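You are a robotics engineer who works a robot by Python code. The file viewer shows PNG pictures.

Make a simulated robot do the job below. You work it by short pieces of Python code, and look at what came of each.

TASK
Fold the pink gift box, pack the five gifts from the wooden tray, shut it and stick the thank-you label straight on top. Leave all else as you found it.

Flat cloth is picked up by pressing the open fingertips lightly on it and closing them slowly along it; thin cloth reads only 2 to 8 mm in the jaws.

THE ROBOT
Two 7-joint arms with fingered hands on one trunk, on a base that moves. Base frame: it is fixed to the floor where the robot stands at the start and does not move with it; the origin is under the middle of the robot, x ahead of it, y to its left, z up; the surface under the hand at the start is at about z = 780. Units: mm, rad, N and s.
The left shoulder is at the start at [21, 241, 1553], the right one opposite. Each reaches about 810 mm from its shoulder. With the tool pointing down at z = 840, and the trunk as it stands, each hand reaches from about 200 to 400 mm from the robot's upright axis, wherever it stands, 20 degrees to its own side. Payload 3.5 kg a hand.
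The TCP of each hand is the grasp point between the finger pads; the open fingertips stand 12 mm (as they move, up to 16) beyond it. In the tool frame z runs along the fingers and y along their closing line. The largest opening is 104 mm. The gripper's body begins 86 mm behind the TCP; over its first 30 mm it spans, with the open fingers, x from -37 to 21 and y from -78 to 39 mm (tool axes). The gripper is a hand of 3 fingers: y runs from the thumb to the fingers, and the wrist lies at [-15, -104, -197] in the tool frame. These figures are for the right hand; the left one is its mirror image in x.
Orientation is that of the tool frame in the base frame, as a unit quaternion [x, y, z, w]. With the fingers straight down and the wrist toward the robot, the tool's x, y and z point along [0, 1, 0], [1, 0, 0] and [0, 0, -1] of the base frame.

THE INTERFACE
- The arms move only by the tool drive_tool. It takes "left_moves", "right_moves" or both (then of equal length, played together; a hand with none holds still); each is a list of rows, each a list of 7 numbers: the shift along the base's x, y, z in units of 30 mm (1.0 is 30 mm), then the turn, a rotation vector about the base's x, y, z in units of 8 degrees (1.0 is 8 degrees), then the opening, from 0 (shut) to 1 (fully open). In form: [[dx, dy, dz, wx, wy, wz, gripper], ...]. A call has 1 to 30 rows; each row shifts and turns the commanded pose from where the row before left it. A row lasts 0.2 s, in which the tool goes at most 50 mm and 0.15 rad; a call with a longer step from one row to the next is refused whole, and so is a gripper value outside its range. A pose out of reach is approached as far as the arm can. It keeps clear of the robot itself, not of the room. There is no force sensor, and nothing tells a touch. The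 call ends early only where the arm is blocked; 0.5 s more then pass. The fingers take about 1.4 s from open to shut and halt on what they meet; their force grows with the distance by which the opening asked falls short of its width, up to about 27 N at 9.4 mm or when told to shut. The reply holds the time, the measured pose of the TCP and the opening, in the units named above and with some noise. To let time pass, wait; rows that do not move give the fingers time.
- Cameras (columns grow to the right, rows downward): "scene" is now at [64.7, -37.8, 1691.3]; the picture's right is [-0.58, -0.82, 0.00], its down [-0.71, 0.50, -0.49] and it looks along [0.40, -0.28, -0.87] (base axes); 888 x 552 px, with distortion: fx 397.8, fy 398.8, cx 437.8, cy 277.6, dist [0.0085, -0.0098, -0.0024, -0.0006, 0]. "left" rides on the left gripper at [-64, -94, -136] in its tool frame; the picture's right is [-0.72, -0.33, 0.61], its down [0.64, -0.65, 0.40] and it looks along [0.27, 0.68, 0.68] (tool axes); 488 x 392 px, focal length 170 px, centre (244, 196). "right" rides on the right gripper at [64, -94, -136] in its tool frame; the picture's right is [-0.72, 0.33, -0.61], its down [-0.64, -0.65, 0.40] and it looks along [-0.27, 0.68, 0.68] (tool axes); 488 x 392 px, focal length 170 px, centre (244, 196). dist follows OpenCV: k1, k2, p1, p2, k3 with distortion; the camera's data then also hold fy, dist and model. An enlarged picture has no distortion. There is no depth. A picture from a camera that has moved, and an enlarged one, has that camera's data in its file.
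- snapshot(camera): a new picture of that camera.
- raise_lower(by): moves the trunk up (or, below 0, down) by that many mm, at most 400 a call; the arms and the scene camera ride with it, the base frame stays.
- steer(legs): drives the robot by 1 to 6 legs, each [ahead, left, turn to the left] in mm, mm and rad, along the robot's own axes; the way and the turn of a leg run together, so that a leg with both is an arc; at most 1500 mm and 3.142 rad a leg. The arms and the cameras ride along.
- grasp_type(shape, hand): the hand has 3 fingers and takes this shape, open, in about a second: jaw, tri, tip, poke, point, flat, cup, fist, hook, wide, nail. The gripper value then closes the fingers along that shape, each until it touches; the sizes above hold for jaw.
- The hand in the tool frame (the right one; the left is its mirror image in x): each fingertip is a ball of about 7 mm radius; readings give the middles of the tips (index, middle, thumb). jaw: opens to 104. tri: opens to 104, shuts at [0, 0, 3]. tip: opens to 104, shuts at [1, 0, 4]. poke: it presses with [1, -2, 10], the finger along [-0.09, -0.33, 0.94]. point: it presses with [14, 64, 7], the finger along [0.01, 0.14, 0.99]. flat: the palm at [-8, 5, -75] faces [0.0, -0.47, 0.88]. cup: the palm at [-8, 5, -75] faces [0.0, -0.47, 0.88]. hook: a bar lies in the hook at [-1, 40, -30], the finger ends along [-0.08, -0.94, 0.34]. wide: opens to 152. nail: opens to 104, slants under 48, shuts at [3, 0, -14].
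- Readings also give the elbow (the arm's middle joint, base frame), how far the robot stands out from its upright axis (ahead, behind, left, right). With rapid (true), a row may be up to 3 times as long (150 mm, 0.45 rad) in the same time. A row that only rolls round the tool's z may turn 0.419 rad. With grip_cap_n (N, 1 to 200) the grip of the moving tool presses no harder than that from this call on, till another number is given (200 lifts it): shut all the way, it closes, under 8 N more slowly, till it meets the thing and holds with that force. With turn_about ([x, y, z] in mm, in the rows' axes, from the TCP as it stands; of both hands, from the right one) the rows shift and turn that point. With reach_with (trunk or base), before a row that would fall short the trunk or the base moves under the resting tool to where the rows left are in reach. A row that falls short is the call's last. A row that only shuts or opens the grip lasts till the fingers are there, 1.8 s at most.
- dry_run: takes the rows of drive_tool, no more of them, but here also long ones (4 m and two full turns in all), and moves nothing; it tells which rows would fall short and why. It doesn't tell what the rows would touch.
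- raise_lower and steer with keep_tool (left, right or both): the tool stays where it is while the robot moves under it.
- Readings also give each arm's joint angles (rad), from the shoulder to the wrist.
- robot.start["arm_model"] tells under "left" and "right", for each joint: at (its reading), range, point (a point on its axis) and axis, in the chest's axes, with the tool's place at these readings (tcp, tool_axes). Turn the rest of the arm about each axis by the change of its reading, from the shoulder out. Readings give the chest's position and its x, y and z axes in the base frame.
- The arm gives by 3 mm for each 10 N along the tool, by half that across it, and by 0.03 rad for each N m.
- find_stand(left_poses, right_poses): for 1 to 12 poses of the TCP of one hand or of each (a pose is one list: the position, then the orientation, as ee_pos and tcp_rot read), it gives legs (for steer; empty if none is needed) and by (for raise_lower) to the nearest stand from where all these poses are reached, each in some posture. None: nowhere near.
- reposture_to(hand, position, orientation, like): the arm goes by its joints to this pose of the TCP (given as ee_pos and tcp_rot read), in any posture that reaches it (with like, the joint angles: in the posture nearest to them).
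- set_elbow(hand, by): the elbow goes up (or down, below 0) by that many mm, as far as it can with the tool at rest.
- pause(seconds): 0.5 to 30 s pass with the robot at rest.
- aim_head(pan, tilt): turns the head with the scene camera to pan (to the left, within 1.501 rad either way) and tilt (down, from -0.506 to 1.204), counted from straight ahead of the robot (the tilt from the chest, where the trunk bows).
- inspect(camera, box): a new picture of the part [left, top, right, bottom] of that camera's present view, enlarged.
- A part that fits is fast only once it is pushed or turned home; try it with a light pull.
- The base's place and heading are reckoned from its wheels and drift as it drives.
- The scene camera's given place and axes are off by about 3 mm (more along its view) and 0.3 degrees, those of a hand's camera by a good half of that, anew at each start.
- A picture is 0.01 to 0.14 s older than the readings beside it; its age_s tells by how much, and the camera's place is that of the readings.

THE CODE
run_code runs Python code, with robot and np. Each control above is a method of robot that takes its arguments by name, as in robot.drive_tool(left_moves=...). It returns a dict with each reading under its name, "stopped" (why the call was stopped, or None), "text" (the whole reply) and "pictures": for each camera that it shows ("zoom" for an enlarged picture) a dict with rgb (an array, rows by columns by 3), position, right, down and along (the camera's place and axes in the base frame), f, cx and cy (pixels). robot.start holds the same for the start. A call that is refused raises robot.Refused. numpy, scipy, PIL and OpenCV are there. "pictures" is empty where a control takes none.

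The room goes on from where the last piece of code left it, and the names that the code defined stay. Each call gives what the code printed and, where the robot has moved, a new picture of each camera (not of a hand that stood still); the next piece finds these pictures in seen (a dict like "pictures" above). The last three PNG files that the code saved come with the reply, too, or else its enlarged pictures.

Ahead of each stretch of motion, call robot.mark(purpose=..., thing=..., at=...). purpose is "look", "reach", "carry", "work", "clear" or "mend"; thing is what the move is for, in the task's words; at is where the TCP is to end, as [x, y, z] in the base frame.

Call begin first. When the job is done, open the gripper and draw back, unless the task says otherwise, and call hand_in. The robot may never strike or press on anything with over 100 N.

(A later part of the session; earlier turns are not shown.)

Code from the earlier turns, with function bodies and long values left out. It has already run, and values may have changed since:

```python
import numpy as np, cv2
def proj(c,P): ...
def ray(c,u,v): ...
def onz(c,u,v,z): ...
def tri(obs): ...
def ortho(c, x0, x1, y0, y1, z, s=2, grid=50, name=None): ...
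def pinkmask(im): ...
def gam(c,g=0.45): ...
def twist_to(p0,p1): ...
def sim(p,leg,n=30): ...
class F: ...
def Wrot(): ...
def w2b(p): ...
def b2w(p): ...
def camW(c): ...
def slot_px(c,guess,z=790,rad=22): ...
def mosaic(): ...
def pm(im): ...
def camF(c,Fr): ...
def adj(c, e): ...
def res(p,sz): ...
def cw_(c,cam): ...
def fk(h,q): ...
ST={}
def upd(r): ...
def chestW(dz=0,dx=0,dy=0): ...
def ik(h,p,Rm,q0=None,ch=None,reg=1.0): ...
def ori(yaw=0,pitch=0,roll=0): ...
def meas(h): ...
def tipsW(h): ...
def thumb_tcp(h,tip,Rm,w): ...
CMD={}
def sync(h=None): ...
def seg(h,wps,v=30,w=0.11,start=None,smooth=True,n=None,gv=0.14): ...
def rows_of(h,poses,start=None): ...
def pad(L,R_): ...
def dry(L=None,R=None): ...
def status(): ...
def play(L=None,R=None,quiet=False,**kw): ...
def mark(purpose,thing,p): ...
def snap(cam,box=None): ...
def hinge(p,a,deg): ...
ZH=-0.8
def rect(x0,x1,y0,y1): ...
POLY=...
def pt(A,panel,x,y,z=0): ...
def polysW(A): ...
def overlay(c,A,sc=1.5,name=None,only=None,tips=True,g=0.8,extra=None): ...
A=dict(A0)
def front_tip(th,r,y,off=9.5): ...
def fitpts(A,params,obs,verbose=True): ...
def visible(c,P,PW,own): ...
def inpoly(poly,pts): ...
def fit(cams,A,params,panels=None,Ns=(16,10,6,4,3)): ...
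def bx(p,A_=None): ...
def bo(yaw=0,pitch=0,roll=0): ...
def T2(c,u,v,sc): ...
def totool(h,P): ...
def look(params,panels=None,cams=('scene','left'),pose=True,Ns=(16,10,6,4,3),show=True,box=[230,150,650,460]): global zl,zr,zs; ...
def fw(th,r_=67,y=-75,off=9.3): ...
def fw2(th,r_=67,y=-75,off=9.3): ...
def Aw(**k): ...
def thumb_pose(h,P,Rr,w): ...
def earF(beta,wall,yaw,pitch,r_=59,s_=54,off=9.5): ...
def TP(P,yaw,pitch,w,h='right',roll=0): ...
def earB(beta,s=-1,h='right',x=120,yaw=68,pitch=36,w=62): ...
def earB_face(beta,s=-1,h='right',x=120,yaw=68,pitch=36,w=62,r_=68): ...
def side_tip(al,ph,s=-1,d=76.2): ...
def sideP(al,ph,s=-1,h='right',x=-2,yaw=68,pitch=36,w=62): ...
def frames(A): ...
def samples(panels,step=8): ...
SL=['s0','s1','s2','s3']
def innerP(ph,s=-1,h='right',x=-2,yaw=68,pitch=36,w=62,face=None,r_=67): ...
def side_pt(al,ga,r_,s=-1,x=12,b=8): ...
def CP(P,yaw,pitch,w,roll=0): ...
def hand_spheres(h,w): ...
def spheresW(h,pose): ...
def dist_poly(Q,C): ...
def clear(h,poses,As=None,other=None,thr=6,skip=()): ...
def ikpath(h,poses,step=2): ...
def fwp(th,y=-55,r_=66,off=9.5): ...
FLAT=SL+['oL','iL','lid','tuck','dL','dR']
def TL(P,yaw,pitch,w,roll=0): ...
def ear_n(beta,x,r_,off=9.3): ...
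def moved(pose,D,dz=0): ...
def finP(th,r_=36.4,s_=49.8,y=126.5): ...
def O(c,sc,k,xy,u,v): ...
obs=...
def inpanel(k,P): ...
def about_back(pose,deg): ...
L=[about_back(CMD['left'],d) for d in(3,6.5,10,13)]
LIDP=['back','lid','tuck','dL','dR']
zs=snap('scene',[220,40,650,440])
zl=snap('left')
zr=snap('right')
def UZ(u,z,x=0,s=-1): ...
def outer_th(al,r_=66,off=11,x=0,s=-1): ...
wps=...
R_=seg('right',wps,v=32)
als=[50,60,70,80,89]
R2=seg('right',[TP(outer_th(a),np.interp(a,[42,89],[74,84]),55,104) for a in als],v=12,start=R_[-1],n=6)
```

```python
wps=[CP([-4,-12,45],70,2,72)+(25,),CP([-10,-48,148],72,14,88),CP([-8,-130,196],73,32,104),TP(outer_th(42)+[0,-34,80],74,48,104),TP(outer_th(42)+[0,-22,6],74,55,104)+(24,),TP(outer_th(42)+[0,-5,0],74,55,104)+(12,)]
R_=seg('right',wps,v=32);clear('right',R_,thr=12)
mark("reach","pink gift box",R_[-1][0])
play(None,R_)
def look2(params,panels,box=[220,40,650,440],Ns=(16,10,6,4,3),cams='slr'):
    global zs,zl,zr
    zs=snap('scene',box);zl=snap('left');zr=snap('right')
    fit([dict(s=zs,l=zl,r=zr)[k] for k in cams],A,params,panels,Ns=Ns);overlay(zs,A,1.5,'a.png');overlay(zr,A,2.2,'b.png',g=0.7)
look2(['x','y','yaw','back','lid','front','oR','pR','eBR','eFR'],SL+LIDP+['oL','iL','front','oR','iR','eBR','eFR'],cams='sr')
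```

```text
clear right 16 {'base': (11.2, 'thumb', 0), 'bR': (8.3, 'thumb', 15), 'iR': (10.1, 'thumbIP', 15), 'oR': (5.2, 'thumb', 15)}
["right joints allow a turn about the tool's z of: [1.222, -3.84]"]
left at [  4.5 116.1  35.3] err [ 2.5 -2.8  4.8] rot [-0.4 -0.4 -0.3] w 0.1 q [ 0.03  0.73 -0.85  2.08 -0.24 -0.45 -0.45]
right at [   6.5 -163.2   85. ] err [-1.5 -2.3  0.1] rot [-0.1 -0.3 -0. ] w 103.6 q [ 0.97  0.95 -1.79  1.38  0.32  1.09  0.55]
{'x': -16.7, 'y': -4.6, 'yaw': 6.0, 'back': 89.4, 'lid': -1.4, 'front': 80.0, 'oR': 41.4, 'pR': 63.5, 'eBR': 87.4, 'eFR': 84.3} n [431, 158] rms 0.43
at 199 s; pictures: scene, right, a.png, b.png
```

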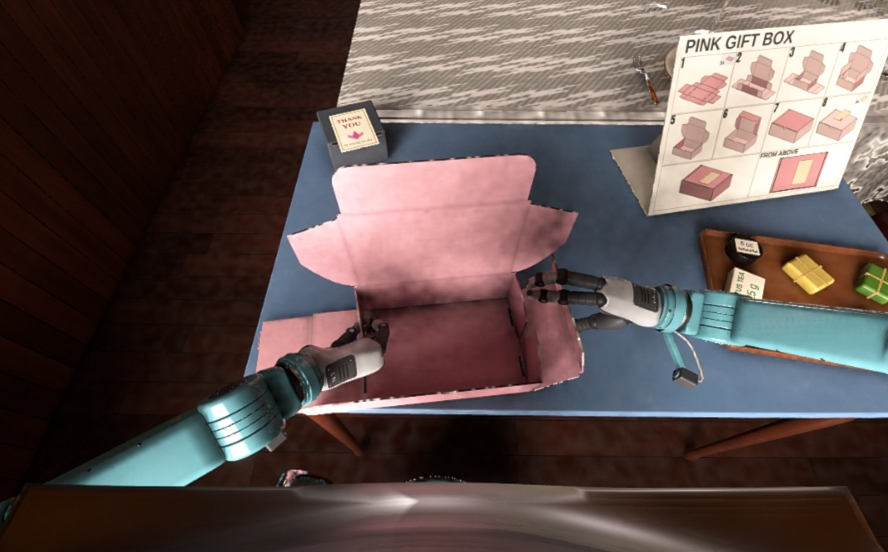

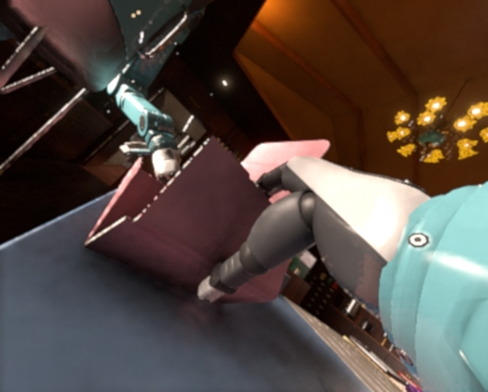

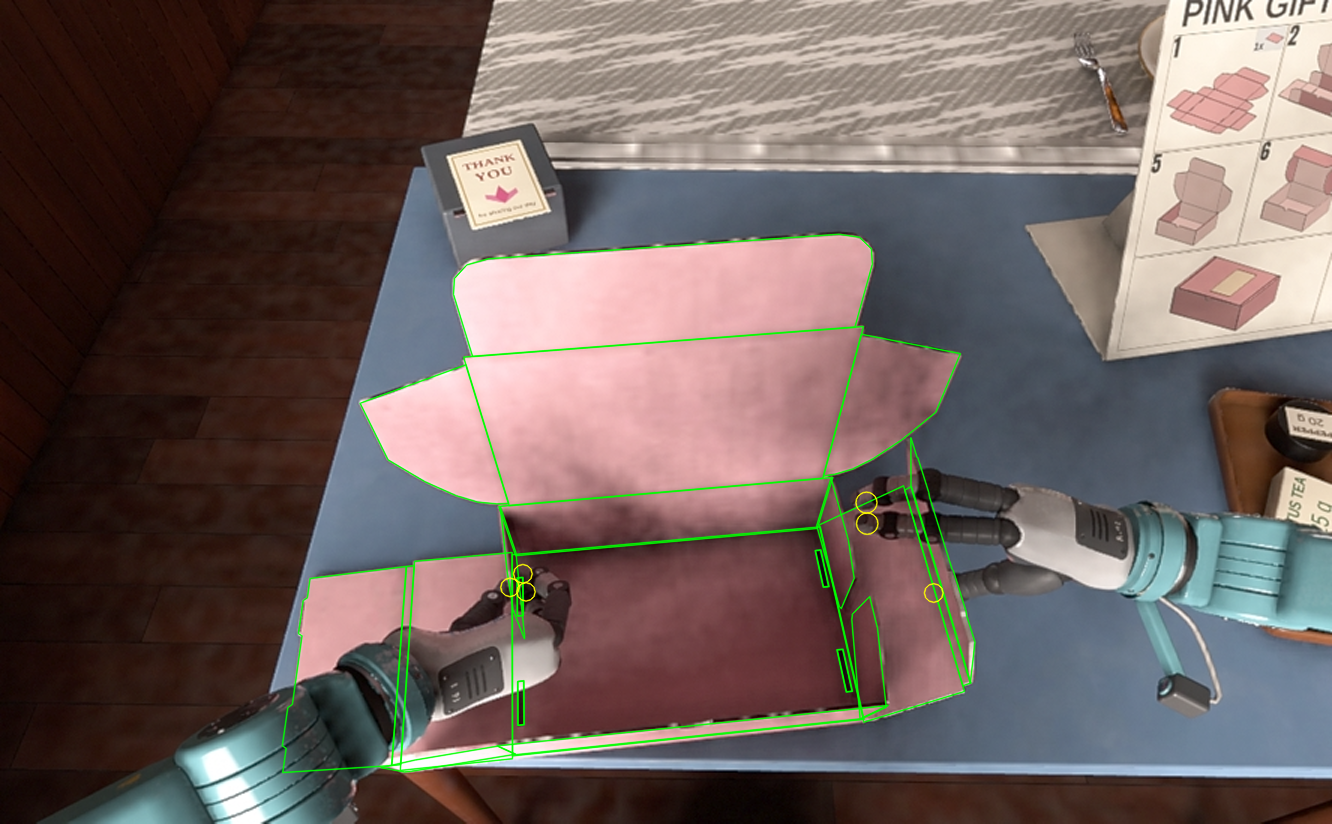

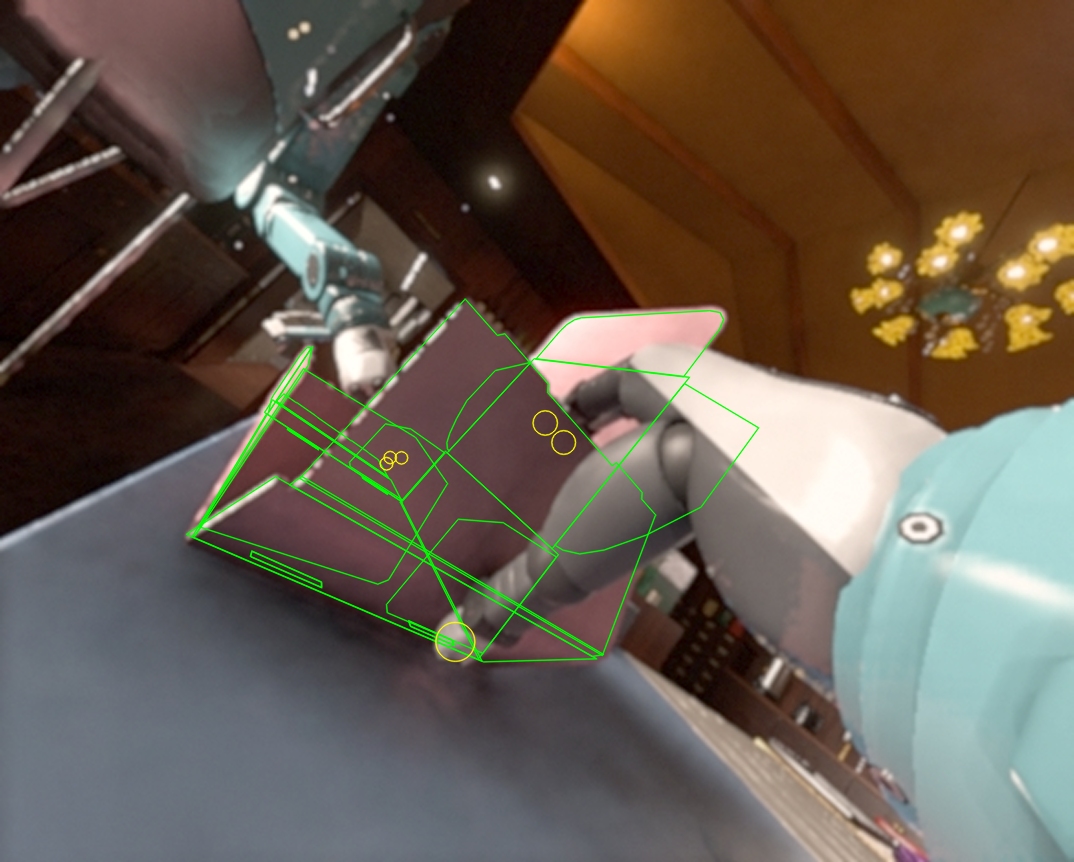

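```python
als=[43,52,61,70,79,86,90]
wps=[TP(outer_th(a,np.interp(a,[43,90],[66,61]),10),np.interp(a,[42,89],[74,84]),55,104) for a in als]
R_=seg('right',wps,v=9);mark("work","pink gift box",R_[-1][0]);play(None,R_)
A.update(oR=86)
look2(['x','y','yaw','roll','back','lid','front','oR','pR'],SL+LIDP+['oL','iL','front','oR','iR'],cams='sr');print([inpanel('base',t) for t in tipsW('right')])
```

```text
["right joints allow a turn about the tool's z of: [1.222, -4.014]"]
left at [  4.3 116.   35. ] err [ 2.3 -2.9  4.5] rot [-0.4 -0.4 -0.3] w 0.1 q [ 0.03  0.73 -0.85  2.08 -0.24 -0.45 -0.45]
right at [  -1.2 -111.4  110. ] err [ 1.1 -1.9  0.1] rot [ 0.1 -0.1 -0.1] w 98.3 q [ 1.07  0.87 -1.82  1.43  0.21  1.06  0.67]
{'x': -16.3, 'y': -4.9, 'yaw': 5.7, 'roll': -0.3, 'back': 90.2, 'lid': -1.9, 'front': 78.4, 'oR': 85.1, 'pR': 65.9} n [356, 141] rms 0.48
[array([  2.1 , -72.67, 155.86]), array([ 18.74, -73.18, 154.96]), array([   1.38, -141.63,   59.29])]
at 201 s; pictures: scene, right, a.png, b.png
```

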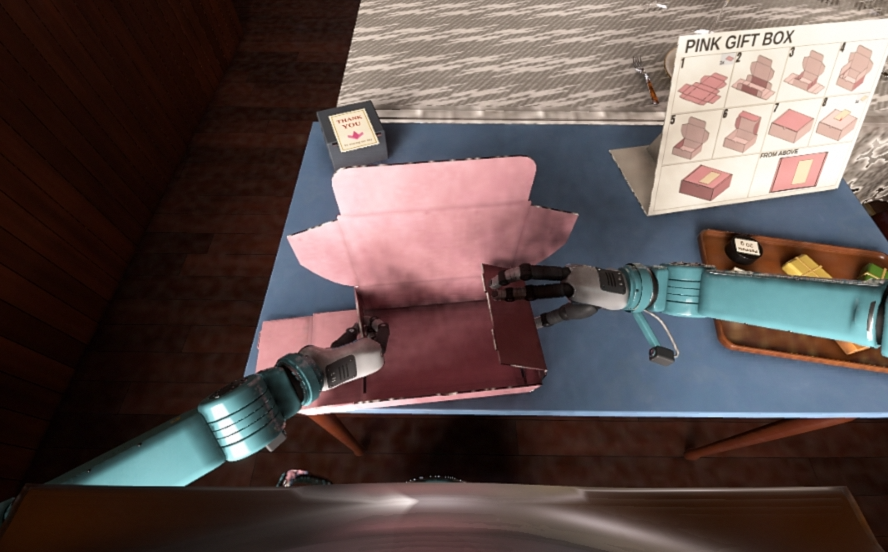

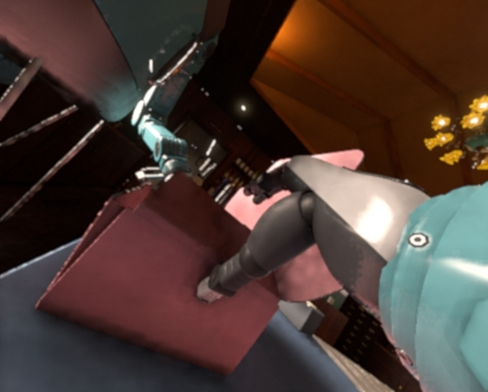

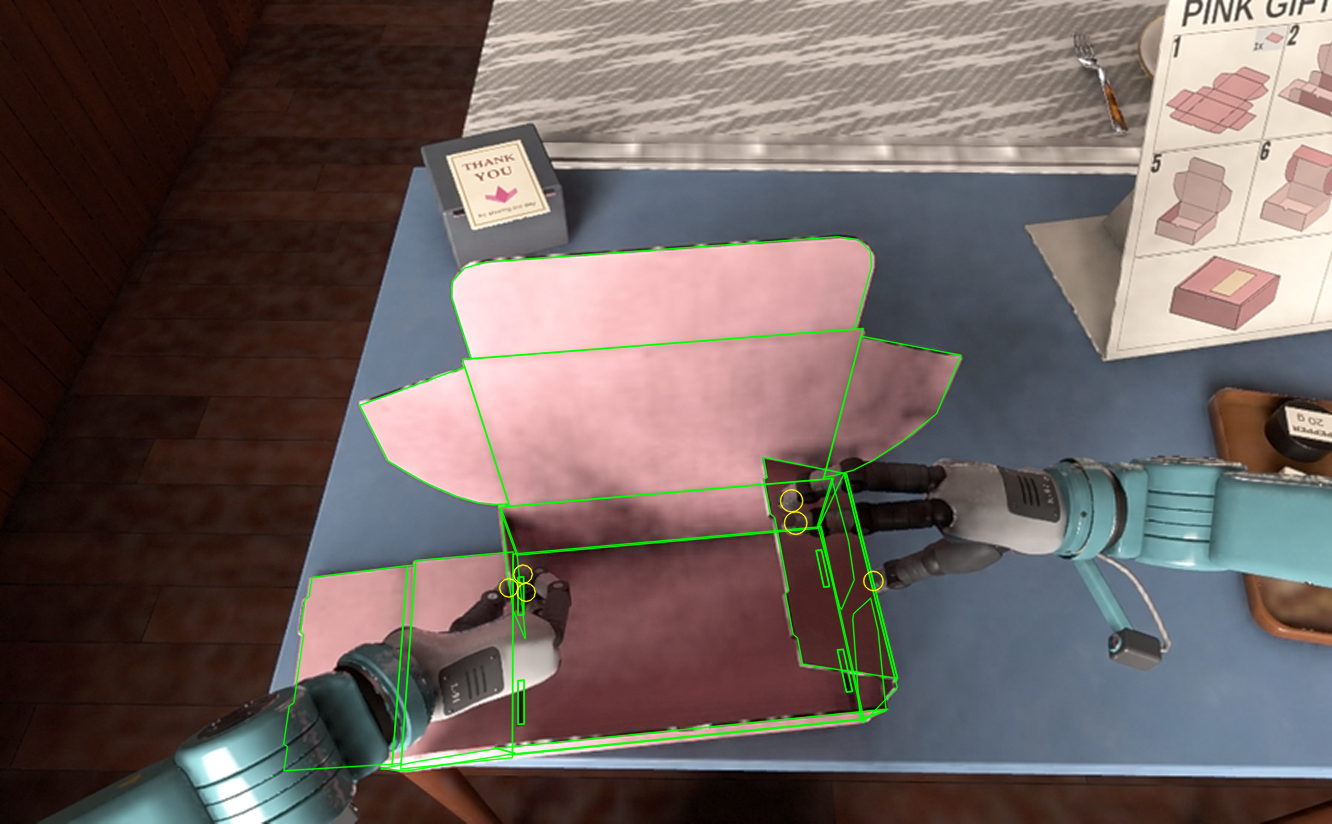

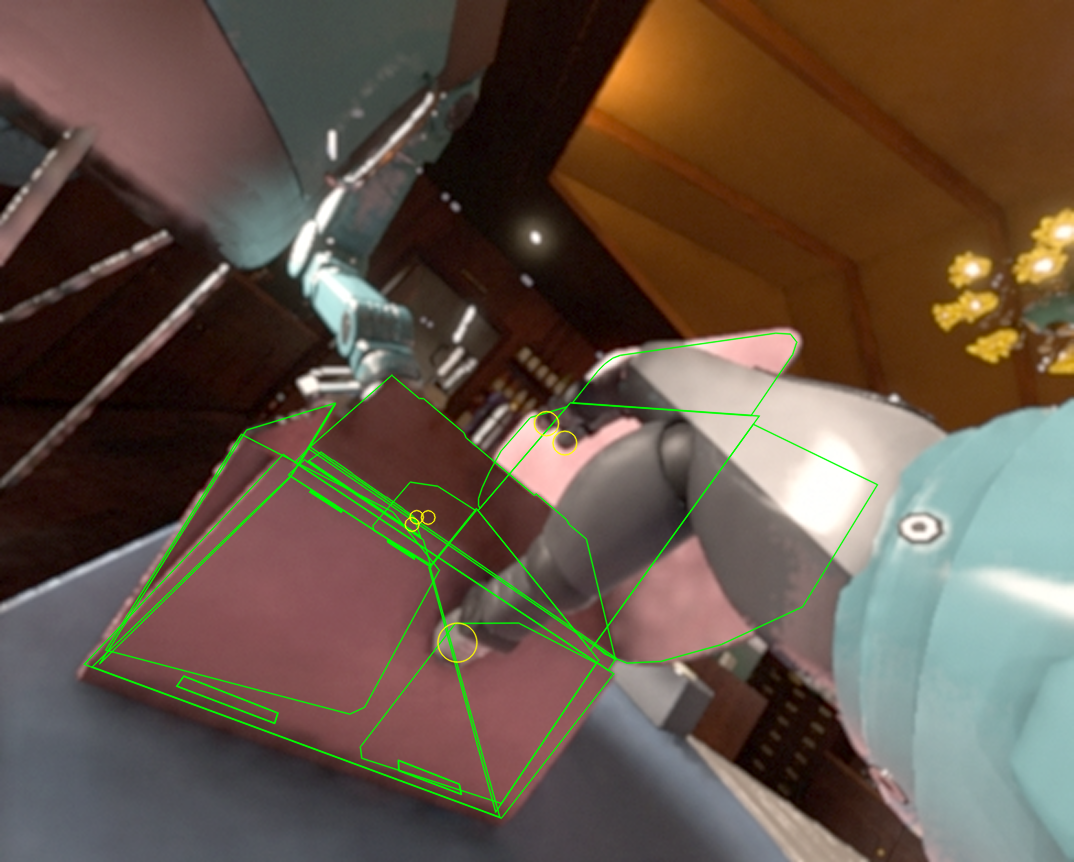

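```python
def jaw_pose(T,Fg,x=0,s=-1,yaw=90):
    T=np.array(T,float);Fg=np.array(Fg,float);d=Fg-T;pi=np.degrees(np.arctan2(d[1],-d[0]));w=np.clip(np.linalg.norm(d)-14.5,0,104)
    return TP(UZ(T[0],T[1],x,s),-s*yaw,pi,w,'right' if s<0 else 'left')
def fing(ga,r_=56,off=10):
    b=np.radians(90+np.interp(ga,[150,200,250,270],[8,20,55,80]));P2=np.array([6.3*np.cos(b),78.2+6.3*np.sin(b)]);c=np.radians(ga)
    return P2+r_*np.array([np.cos(c),np.sin(c)])+off*np.array([np.sin(c),-np.cos(c)])
steps=[((6.5,60),fing(140),86),((6,60),fing(158),88),((6,60),fing(180),90),((6,54),fing(203),90),((6,46),fing(222),90),((6,40),fing(236),90)]
wps=[jaw_pose(T,Fg,-3,-1,yw) for T,Fg,yw in steps]
R_=seg('right',wps,v=10,gv=0.09);A['roll']=0;clear('right',R_,skip=('iR','oR','bR','eFR','eBR'),thr=15);ikpath('right',R_);dry(None,R_)
mark("work","pink gift box",R_[-1][0]);play(None,R_)
A.update(oR=88,pR=145,qR=-30)
look2(['x','y','yaw','back','lid','front','oR','pR'],SL+LIDP+['oL','iL','front','oR','iR'],cams='sr');print([inpanel('base',t) for t in tipsW('right')])
overlay(snap('scene',[450,270,590,410]),None,1.4,'c.png',g=0.55);
```

```text
clear right 13 {}
ik right max err 0.0 q end [ 1.77  0.51 -2.55  1.78 -0.15  0.23  1.28] elbow [ -54. -374.  461.]
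DRY 13 every row is in reach
right fingertips at the last pose, as now bent (base frame): [[612.0, -626.0, 826.0], [613.0, -609.0, 825.0], [730.0, -635.0, 823.0]]
["right joints allow a turn about the tool's z of: [3.142, -4.538]"]
left at [  4.1 116.3  34.9] err [ 2.1 -2.6  4.4] rot [-0.4 -0.4 -0.3] w 0.1 q [ 0.03  0.73 -0.85  2.08 -0.24 -0.45 -0.45]
right at [  -8.1 -114.5   46. ] err [ 0.4 -1.1  2.3] rot [-0.1 -0.2 -0.3] w 66.2 q [ 1.77  0.53 -2.53  1.8  -0.23  0.23  1.36]
{'x': -18.3, 'y': -4.6, 'yaw': 5.5, 'back': 89.7, 'lid': -1.2, 'front': 80.0, 'oR': 76.9, 'pR': 109.3} n [333, 239] rms 0.49
[array([ -6.87, -67.08,  43.45]), array([ 10.63, -66.62,  43.73]), array([   0.09, -145.07,   41.41])]
at 204 s; pictures: scene, right, a.png, b.png, c.png
```

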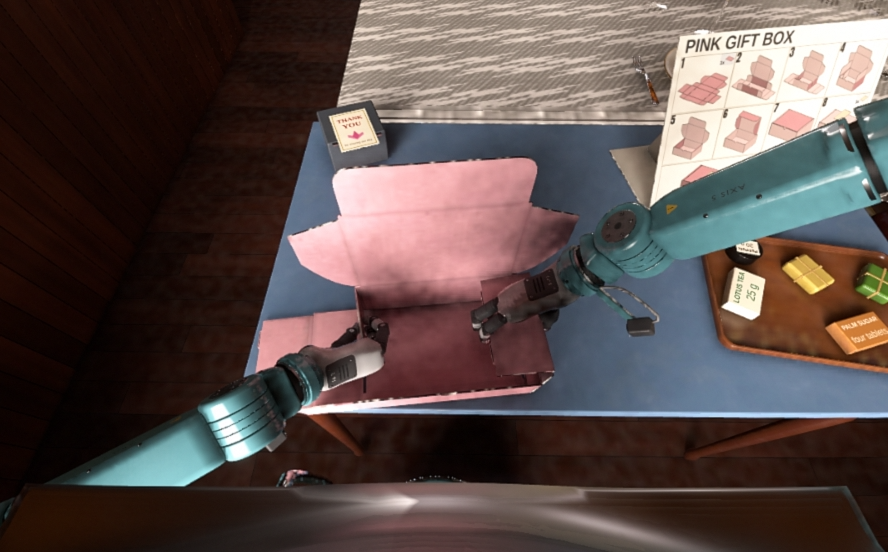

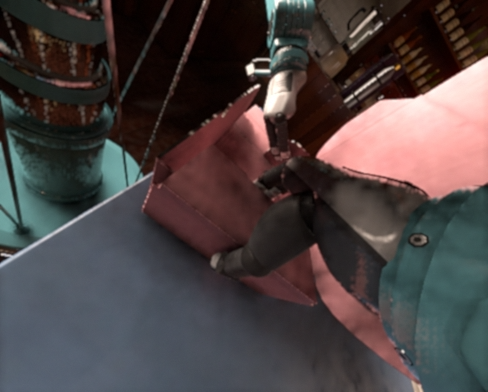

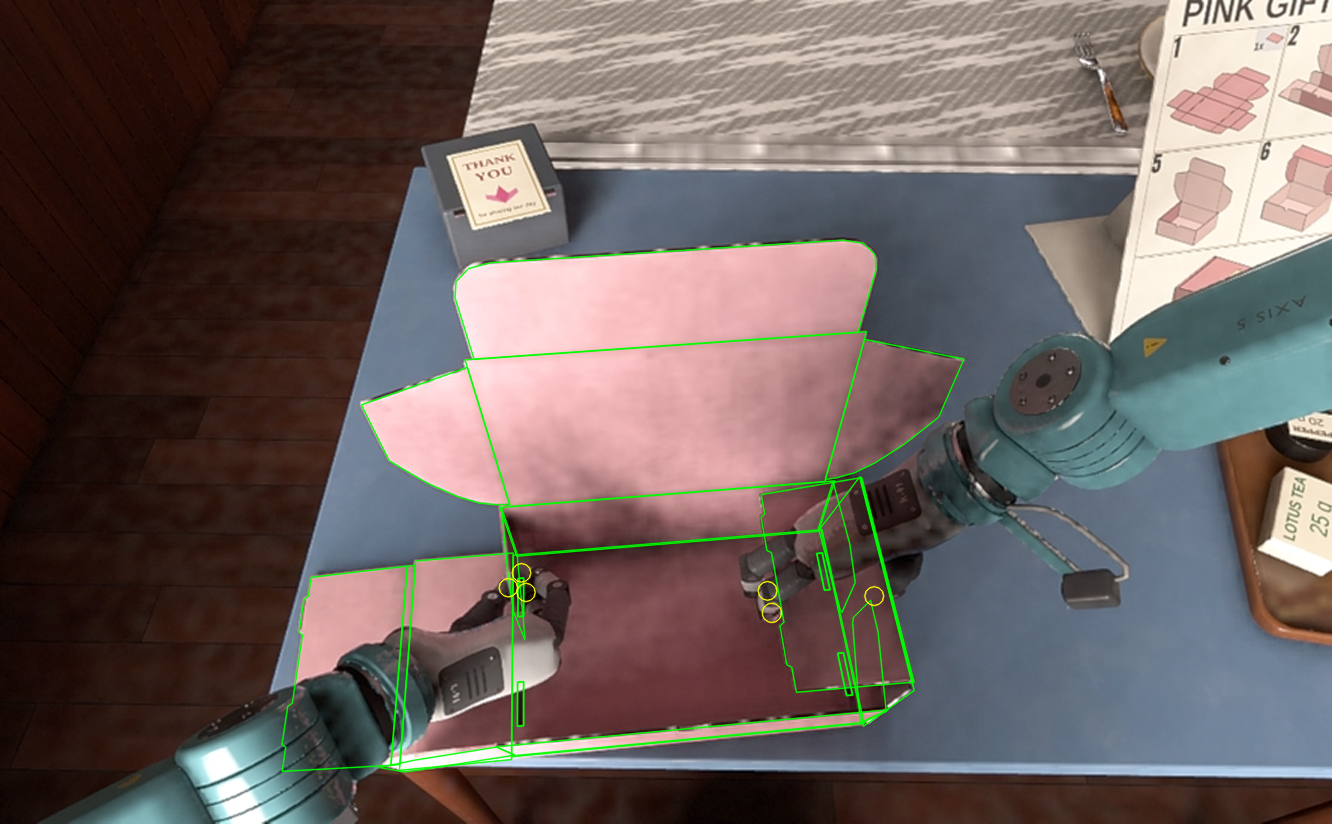

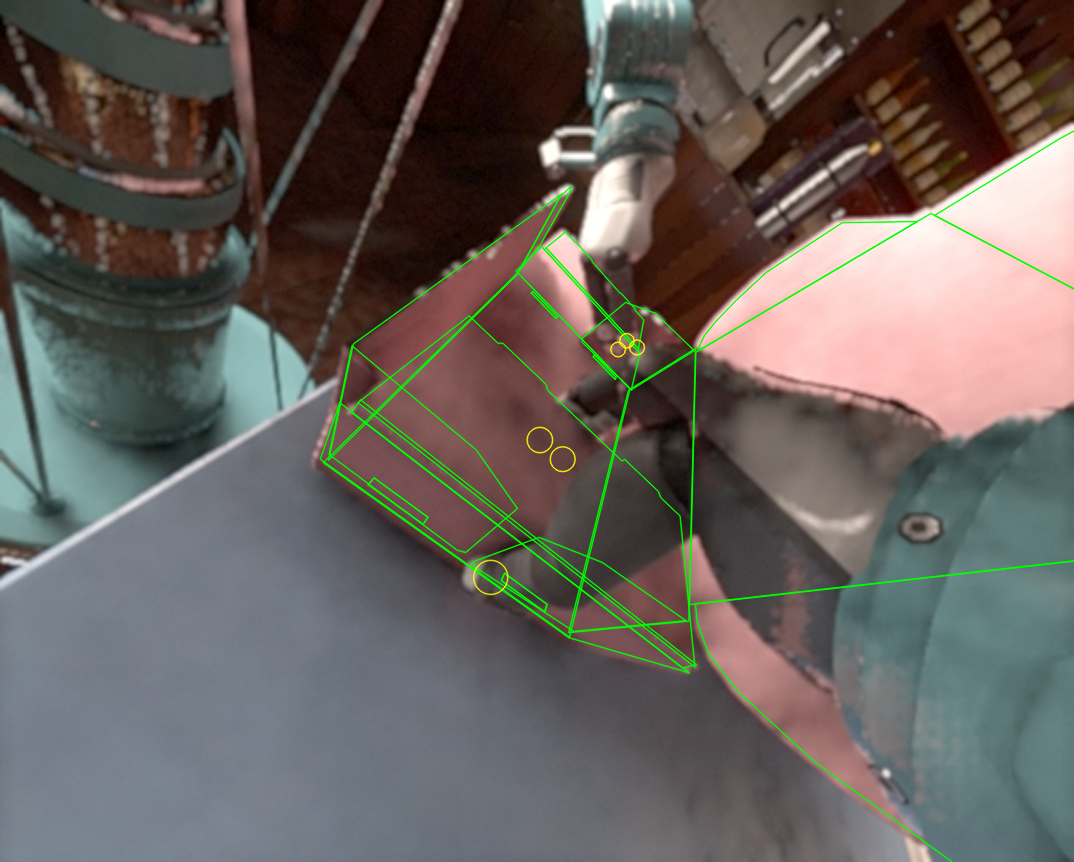

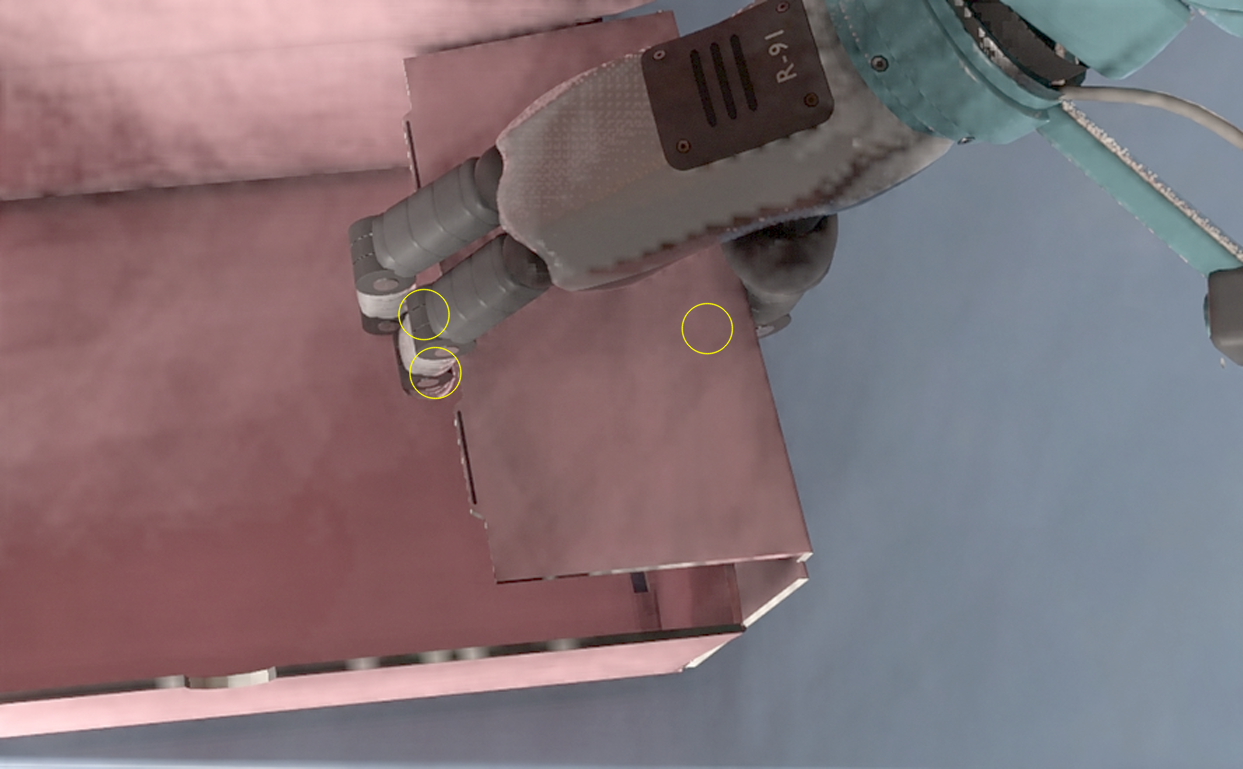

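```python
def TU(u,z,pitch,w,x=-3,s=-1,yaw=90): return TP(UZ(u,z,x,s),-s*yaw,pitch,w,'right' if s<0 else 'left')
p,Rm,g0=CMD['right']
R_=[(p,Rm,62/104),(p,Rm,74/104)]
R_+=seg('right',[TU(14,42,4,86),TU(8,48,12,98),TU(6,58,30,98),TU(5,64,47,94),TU(5,64,50,70),TU(4,64,48,50)],v=10,w=0.1,gv=0.07,start=R_[-1]);R_+=[R_[-1]]*2
mark("mend","pink gift box",R_[-1][0]);dry(None,R_);play(None,R_)
A.update(oR=87,pR=75,qR=-25)
look2(['x','y','yaw','back','lid','front','oR','pR'],SL+LIDP+['oL','iL','front','oR','iR'],cams='sr',Ns=(24,16,10,6,4));print([inpanel('base',t) for t in tipsW('right')],[inpanel('iR',t) for t in tipsW('right')])
```

```text
DRY 20 every row is in reach
right fingertips at the last pose, as now bent (base frame): [[642.0, -632.0, 901.0], [644.0, -615.0, 901.0], [694.0, -633.0, 844.0]]
["right joints allow a turn about the tool's z of: [1.222, -4.189]"]
left at [  4.3 116.1  34.8] err [ 2.3 -2.8  4.3] rot [-0.2 -0.4 -0.2] w 0.1 q [ 0.03  0.73 -0.85  2.08 -0.24 -0.45 -0.45]
right at [ -12.8 -118.6   90.2] err [-2.1 -2.3  0.9] rot [-0.2 -0.2 -0.3] w 69.4 q [ 1.11  0.85 -1.85  1.41  0.06  1.04  0.77]
{'x': -18.0, 'y': -2.4, 'yaw': 4.8, 'back': 91.5, 'lid': -3.0, 'front': 78.1, 'oR': 78.1, 'pR': 85.8} n [356, 76] rms 0.58
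[array([-10.42, -92.57, 110.86]), array([  6.37, -91.34, 111.4 ]), array([  -5.16, -144.94,   52.7 ])] [array([ -10.42, -270.09,  -13.66]), array([   6.37, -271.41,  -13.83]), array([  -5.16, -203.66,   27.72])]
at 209 s; pictures: scene, right, a.png, b.png
```

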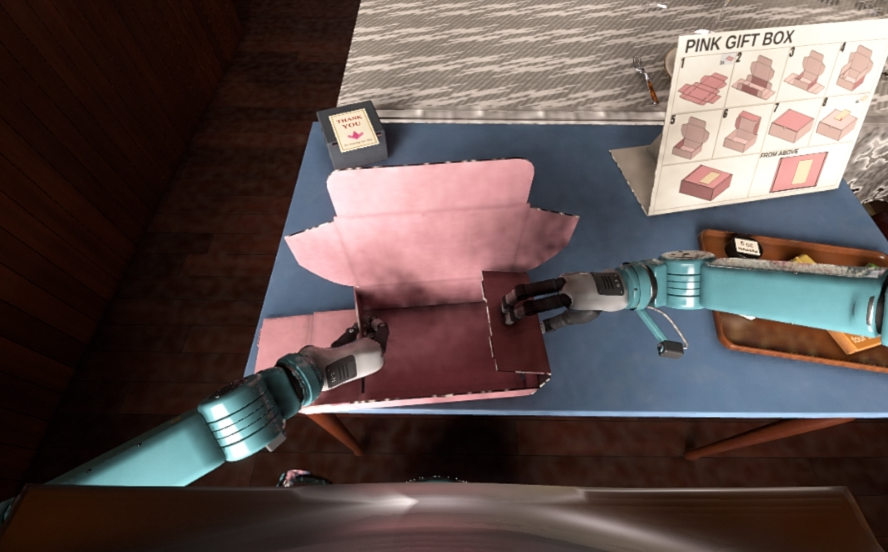

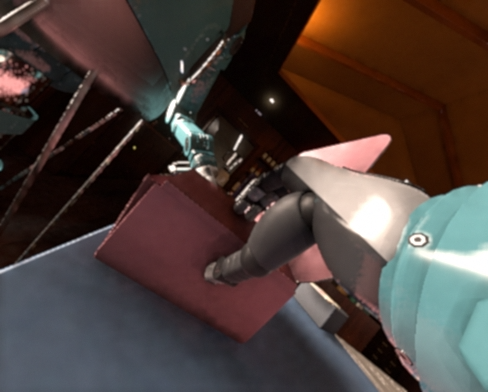

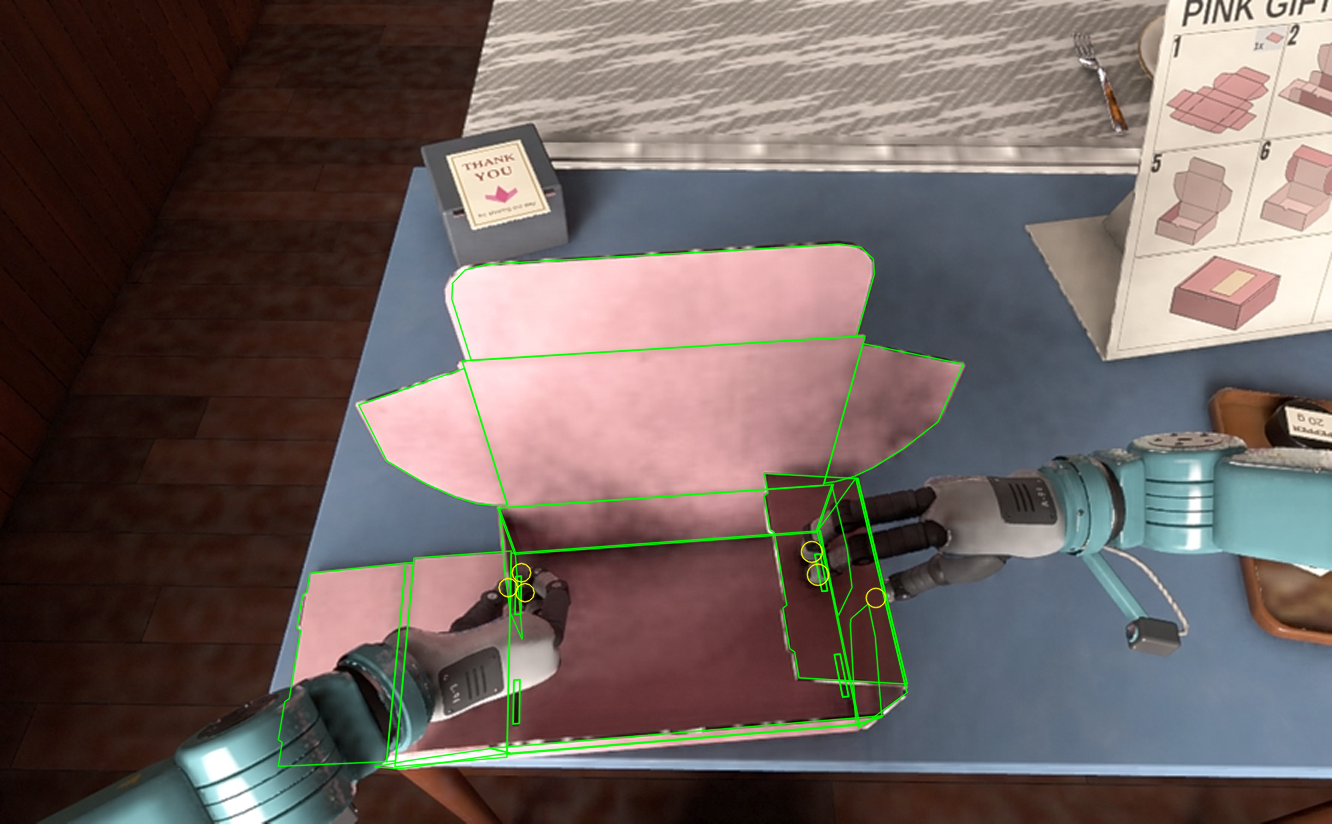

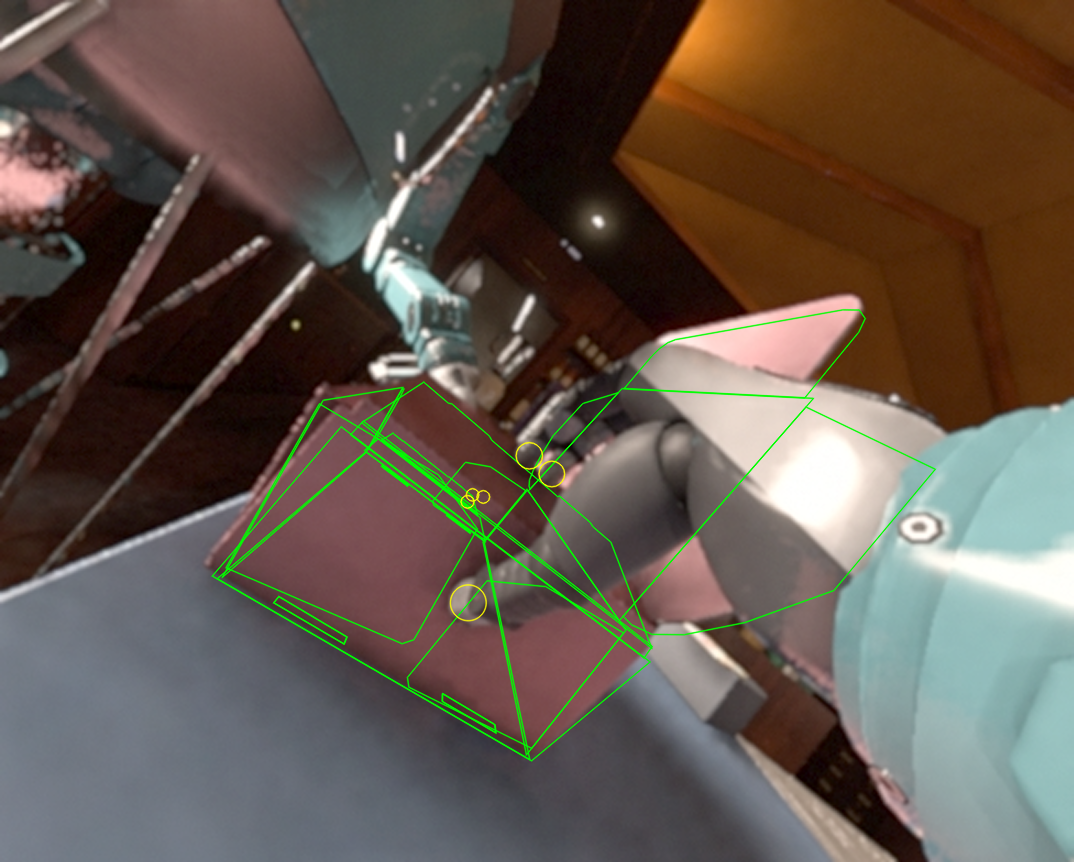

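```python
upd(robot.pause(seconds=1));status();print(ST['right_fingertips'])
look2(['x','y','yaw','roll','z','back','lid','front','oR','pR'],SL+LIDP+['oL','iL','front','oR','iR','base'],cams='sr',Ns=(12,8,6,4));print([inpanel('base',t) for t in tipsW('right')],[inpanel('iR',t) for t in tipsW('right')],[inpanel('oR',t) for t in tipsW('right')])
overlay(snap('scene',[480,330,570,405]),None,1.4,'c.png',g=0.55);
overlay(snap('right',[90,150,210,270]),None,2.2,'b.png',g=0.55);
```

```text
left at [  4.4 116.3  34.8] err [ 2.3 -2.6  4.3] rot [-0.2 -0.4 -0.2] w 0.1 q [ 0.03  0.73 -0.85  2.08 -0.24 -0.45 -0.45]
right at [ -12.9 -118.4   90.3] err [-2.2 -2.1  1. ] rot [-0.2 -0.2 -0.3] w 44.7 q [ 1.11  0.85 -1.85  1.41  0.06  1.04  0.77]
[[4.5, 21.9, 3.7], [-11.0, 22.7, 2.9], [-0.6, -38.2, 2.8]]
{'x': -14.4, 'y': -2.8, 'yaw': 4.2, 'roll': -1.5, 'z': 5.0, 'back': 95.0, 'lid': -5.8, 'front': 74.7, 'oR': 84.1, 'pR': 87.1} n [391, 117] rms 0.47
[array([ -11.79, -100.54,   96.51]), array([   3.7 , -100.36,   97.7 ]), array([  -5.84, -140.37,   51.61])] [array([ -11.79, -248.98,   -8.04]), array([   3.7 , -249.34,   -9.19]), array([  -5.84, -202.79,   30.29])] [array([ -11.79, -221.99,   36.48]), array([   3.7 , -223.15,   36.78]), array([  -5.84, -181.4 ,   -7.74])]
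at 211 s; pictures: scene, right, a.png, c.png, b.png
```

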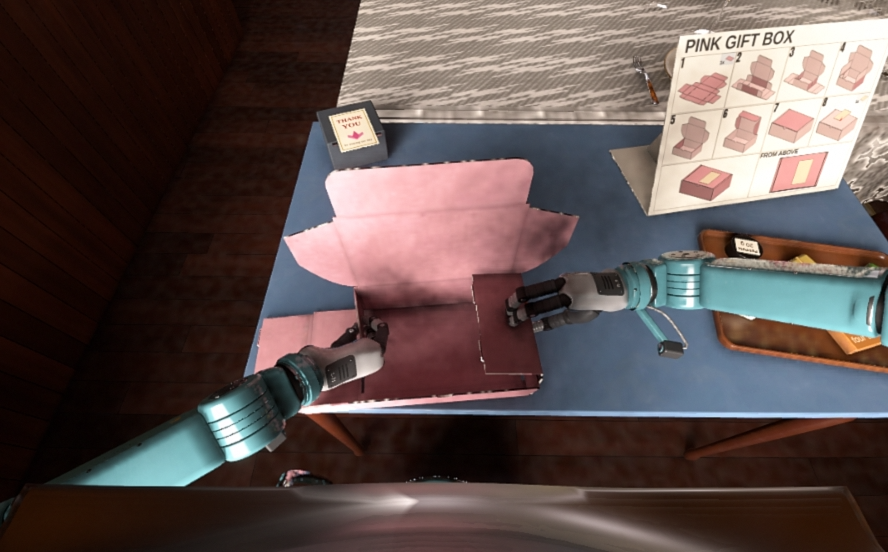

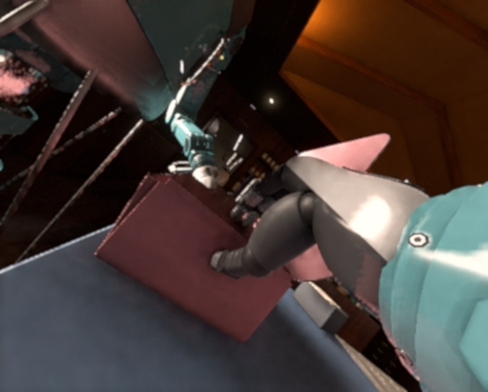

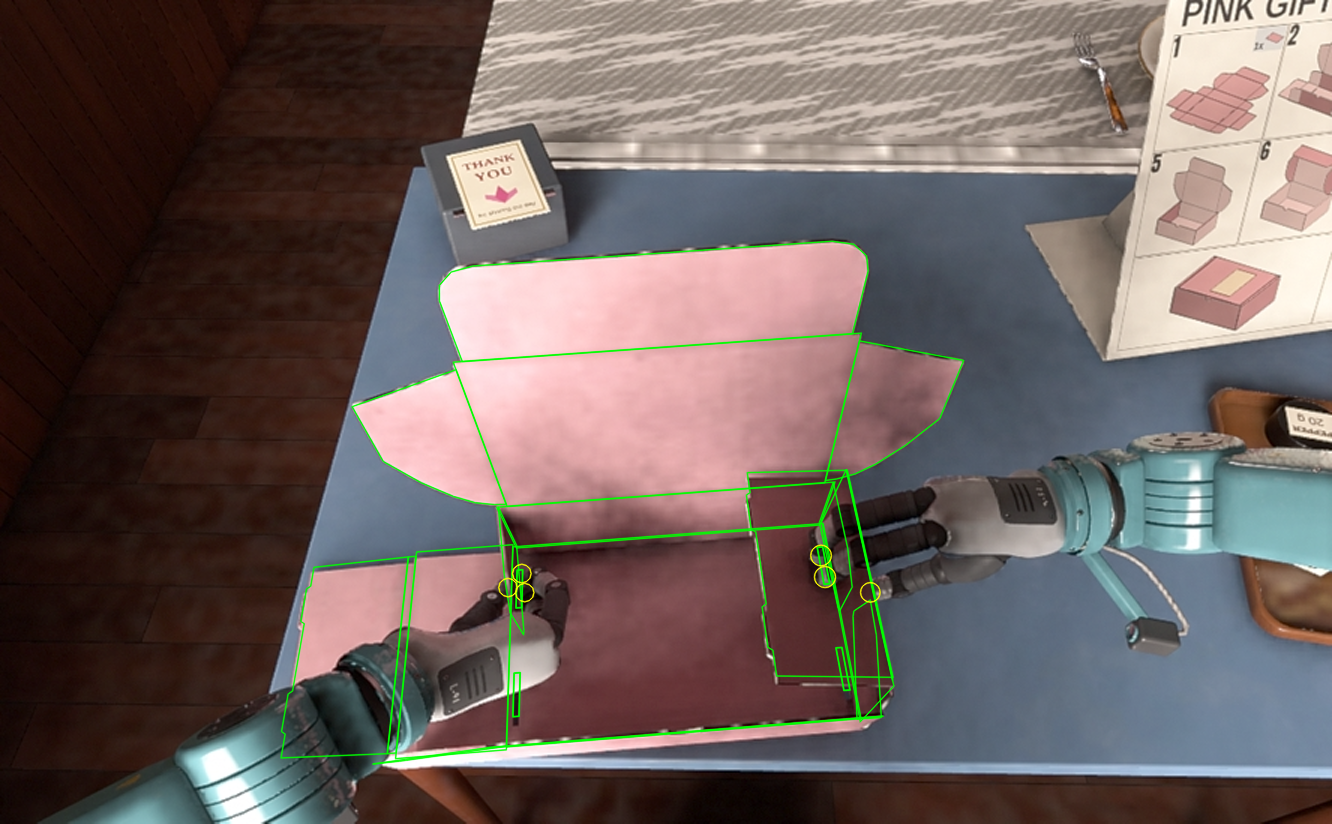

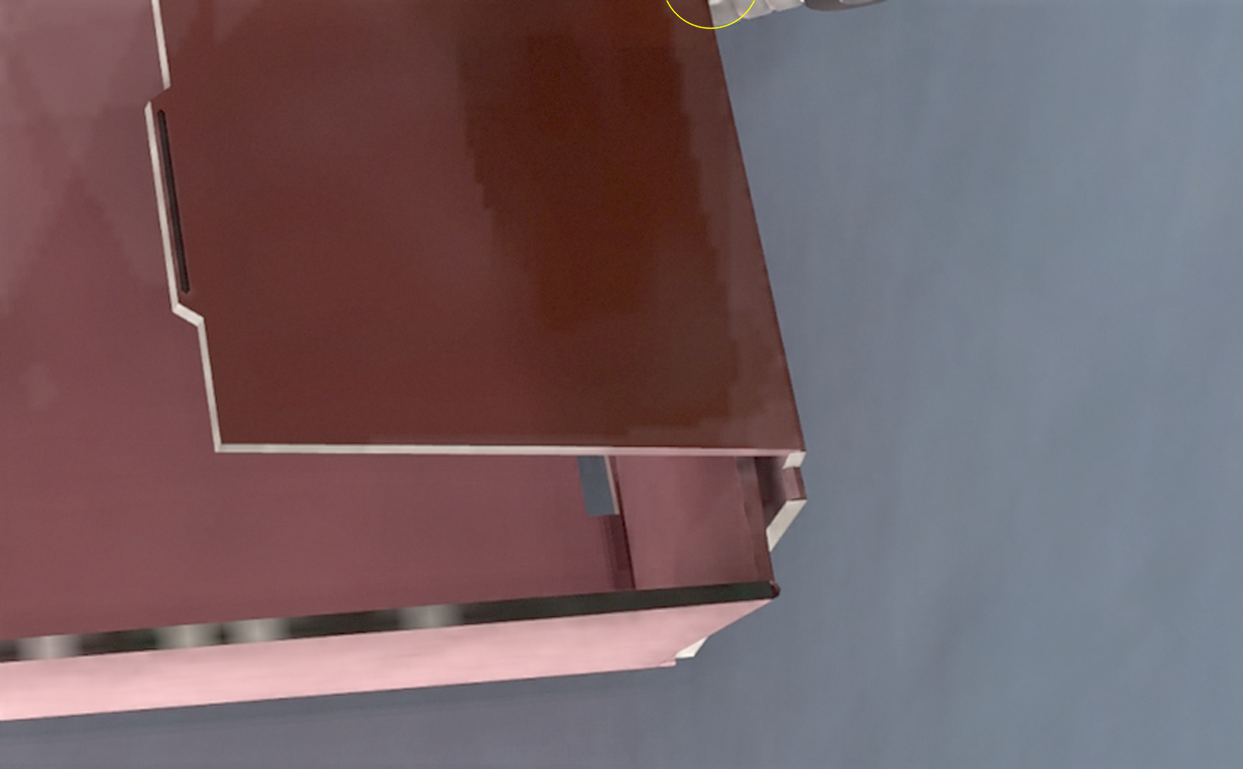

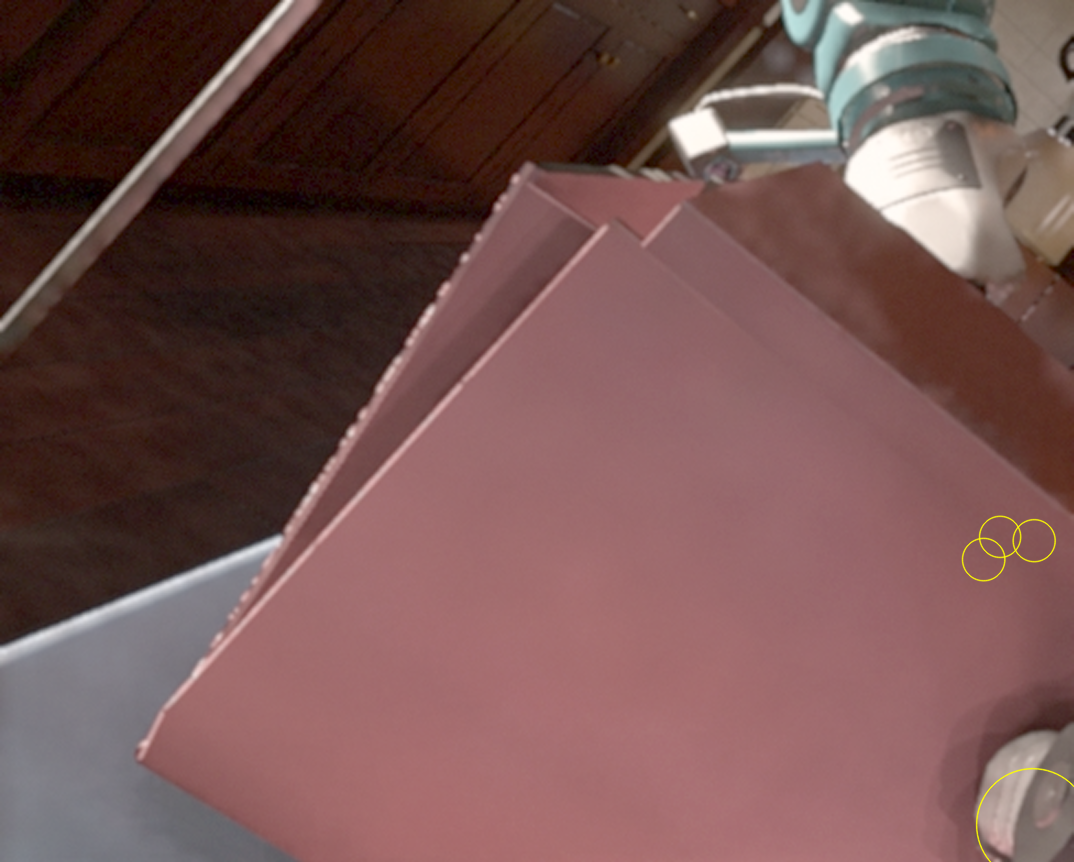

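```python
import inspect as _ins
print(status())
print(A)
```

```text
left at [  4.4 116.3  34.8] err [ 2.3 -2.6  4.3] rot [-0.2 -0.4 -0.2] w 0.1 q [ 0.03  0.73 -0.85  2.08 -0.24 -0.45 -0.45]
right at [ -12.9 -118.4   90.3] err [-2.2 -2.1  1. ] rot [-0.2 -0.2 -0.3] w 44.7 q [ 1.11  0.85 -1.85  1.41  0.06  1.04  0.77]
None
{'front': 74.73789774893226, 'back': 94.97599494927519, 'eFL': -3.271693141294299, 'eFR': 84.28122843102733, 'eBL': 95.04562122441087, 'eBR': 87.40699692111073, 'oL': 0, 'oR': 84.1213014629109, 'bL': 0, 'bR': 19.36873778861334, 'iL': 0, 'iR': -2.957024086253866, 'lid': -5.757844609857427, 'dL': 1.392876517829346, 'dR': -0.05586191769093537, 'tuck': 2.0712230221305994, 'x': -14.445656356291925, 'y': -2.768200002561652, 'yaw': 4.231297938865356, 'z': 4.963103434006087, 'pitch': 0, 'roll': -1.4633600535941997, 'pL': 0, 'qL': 0, 'qR': -25, 'pR': 87.13983273354145}
at 211 s; pictures: none, as the robot has not moved
```

```python
print(POLY.keys()); print(SL,FLAT,LIDP)
from PIL import Image
zs=snap('scene',[220,40,650,440]);zl=snap('left');zr=snap('right')
A.update(z=0,roll=-1,back=90,lid=-2,x=-18)
overlay(zs,A,1.5,'a.png');overlay(zr,A,2.2,'b.png',g=0.7);overlay(zl,A,2.2,'c.png',g=0.7)
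```

```text
dict_keys(['base', 'front', 'back', 'lid', 'tuck', 'eBL', 'eFL', 'oL', 'bL', 'iL', 'dL', 'eBR', 'eFR', 'oR', 'bR', 'iR', 'dR', 's0', 's1', 's2', 's3'])
['s0', 's1', 's2', 's3'] ['s0', 's1', 's2', 's3', 'oL', 'iL', 'lid', 'tuck', 'dL', 'dR'] ['back', 'lid', 'tuck', 'dL', 'dR']
at 211 s; pictures: a.png, b.png, c.png
```

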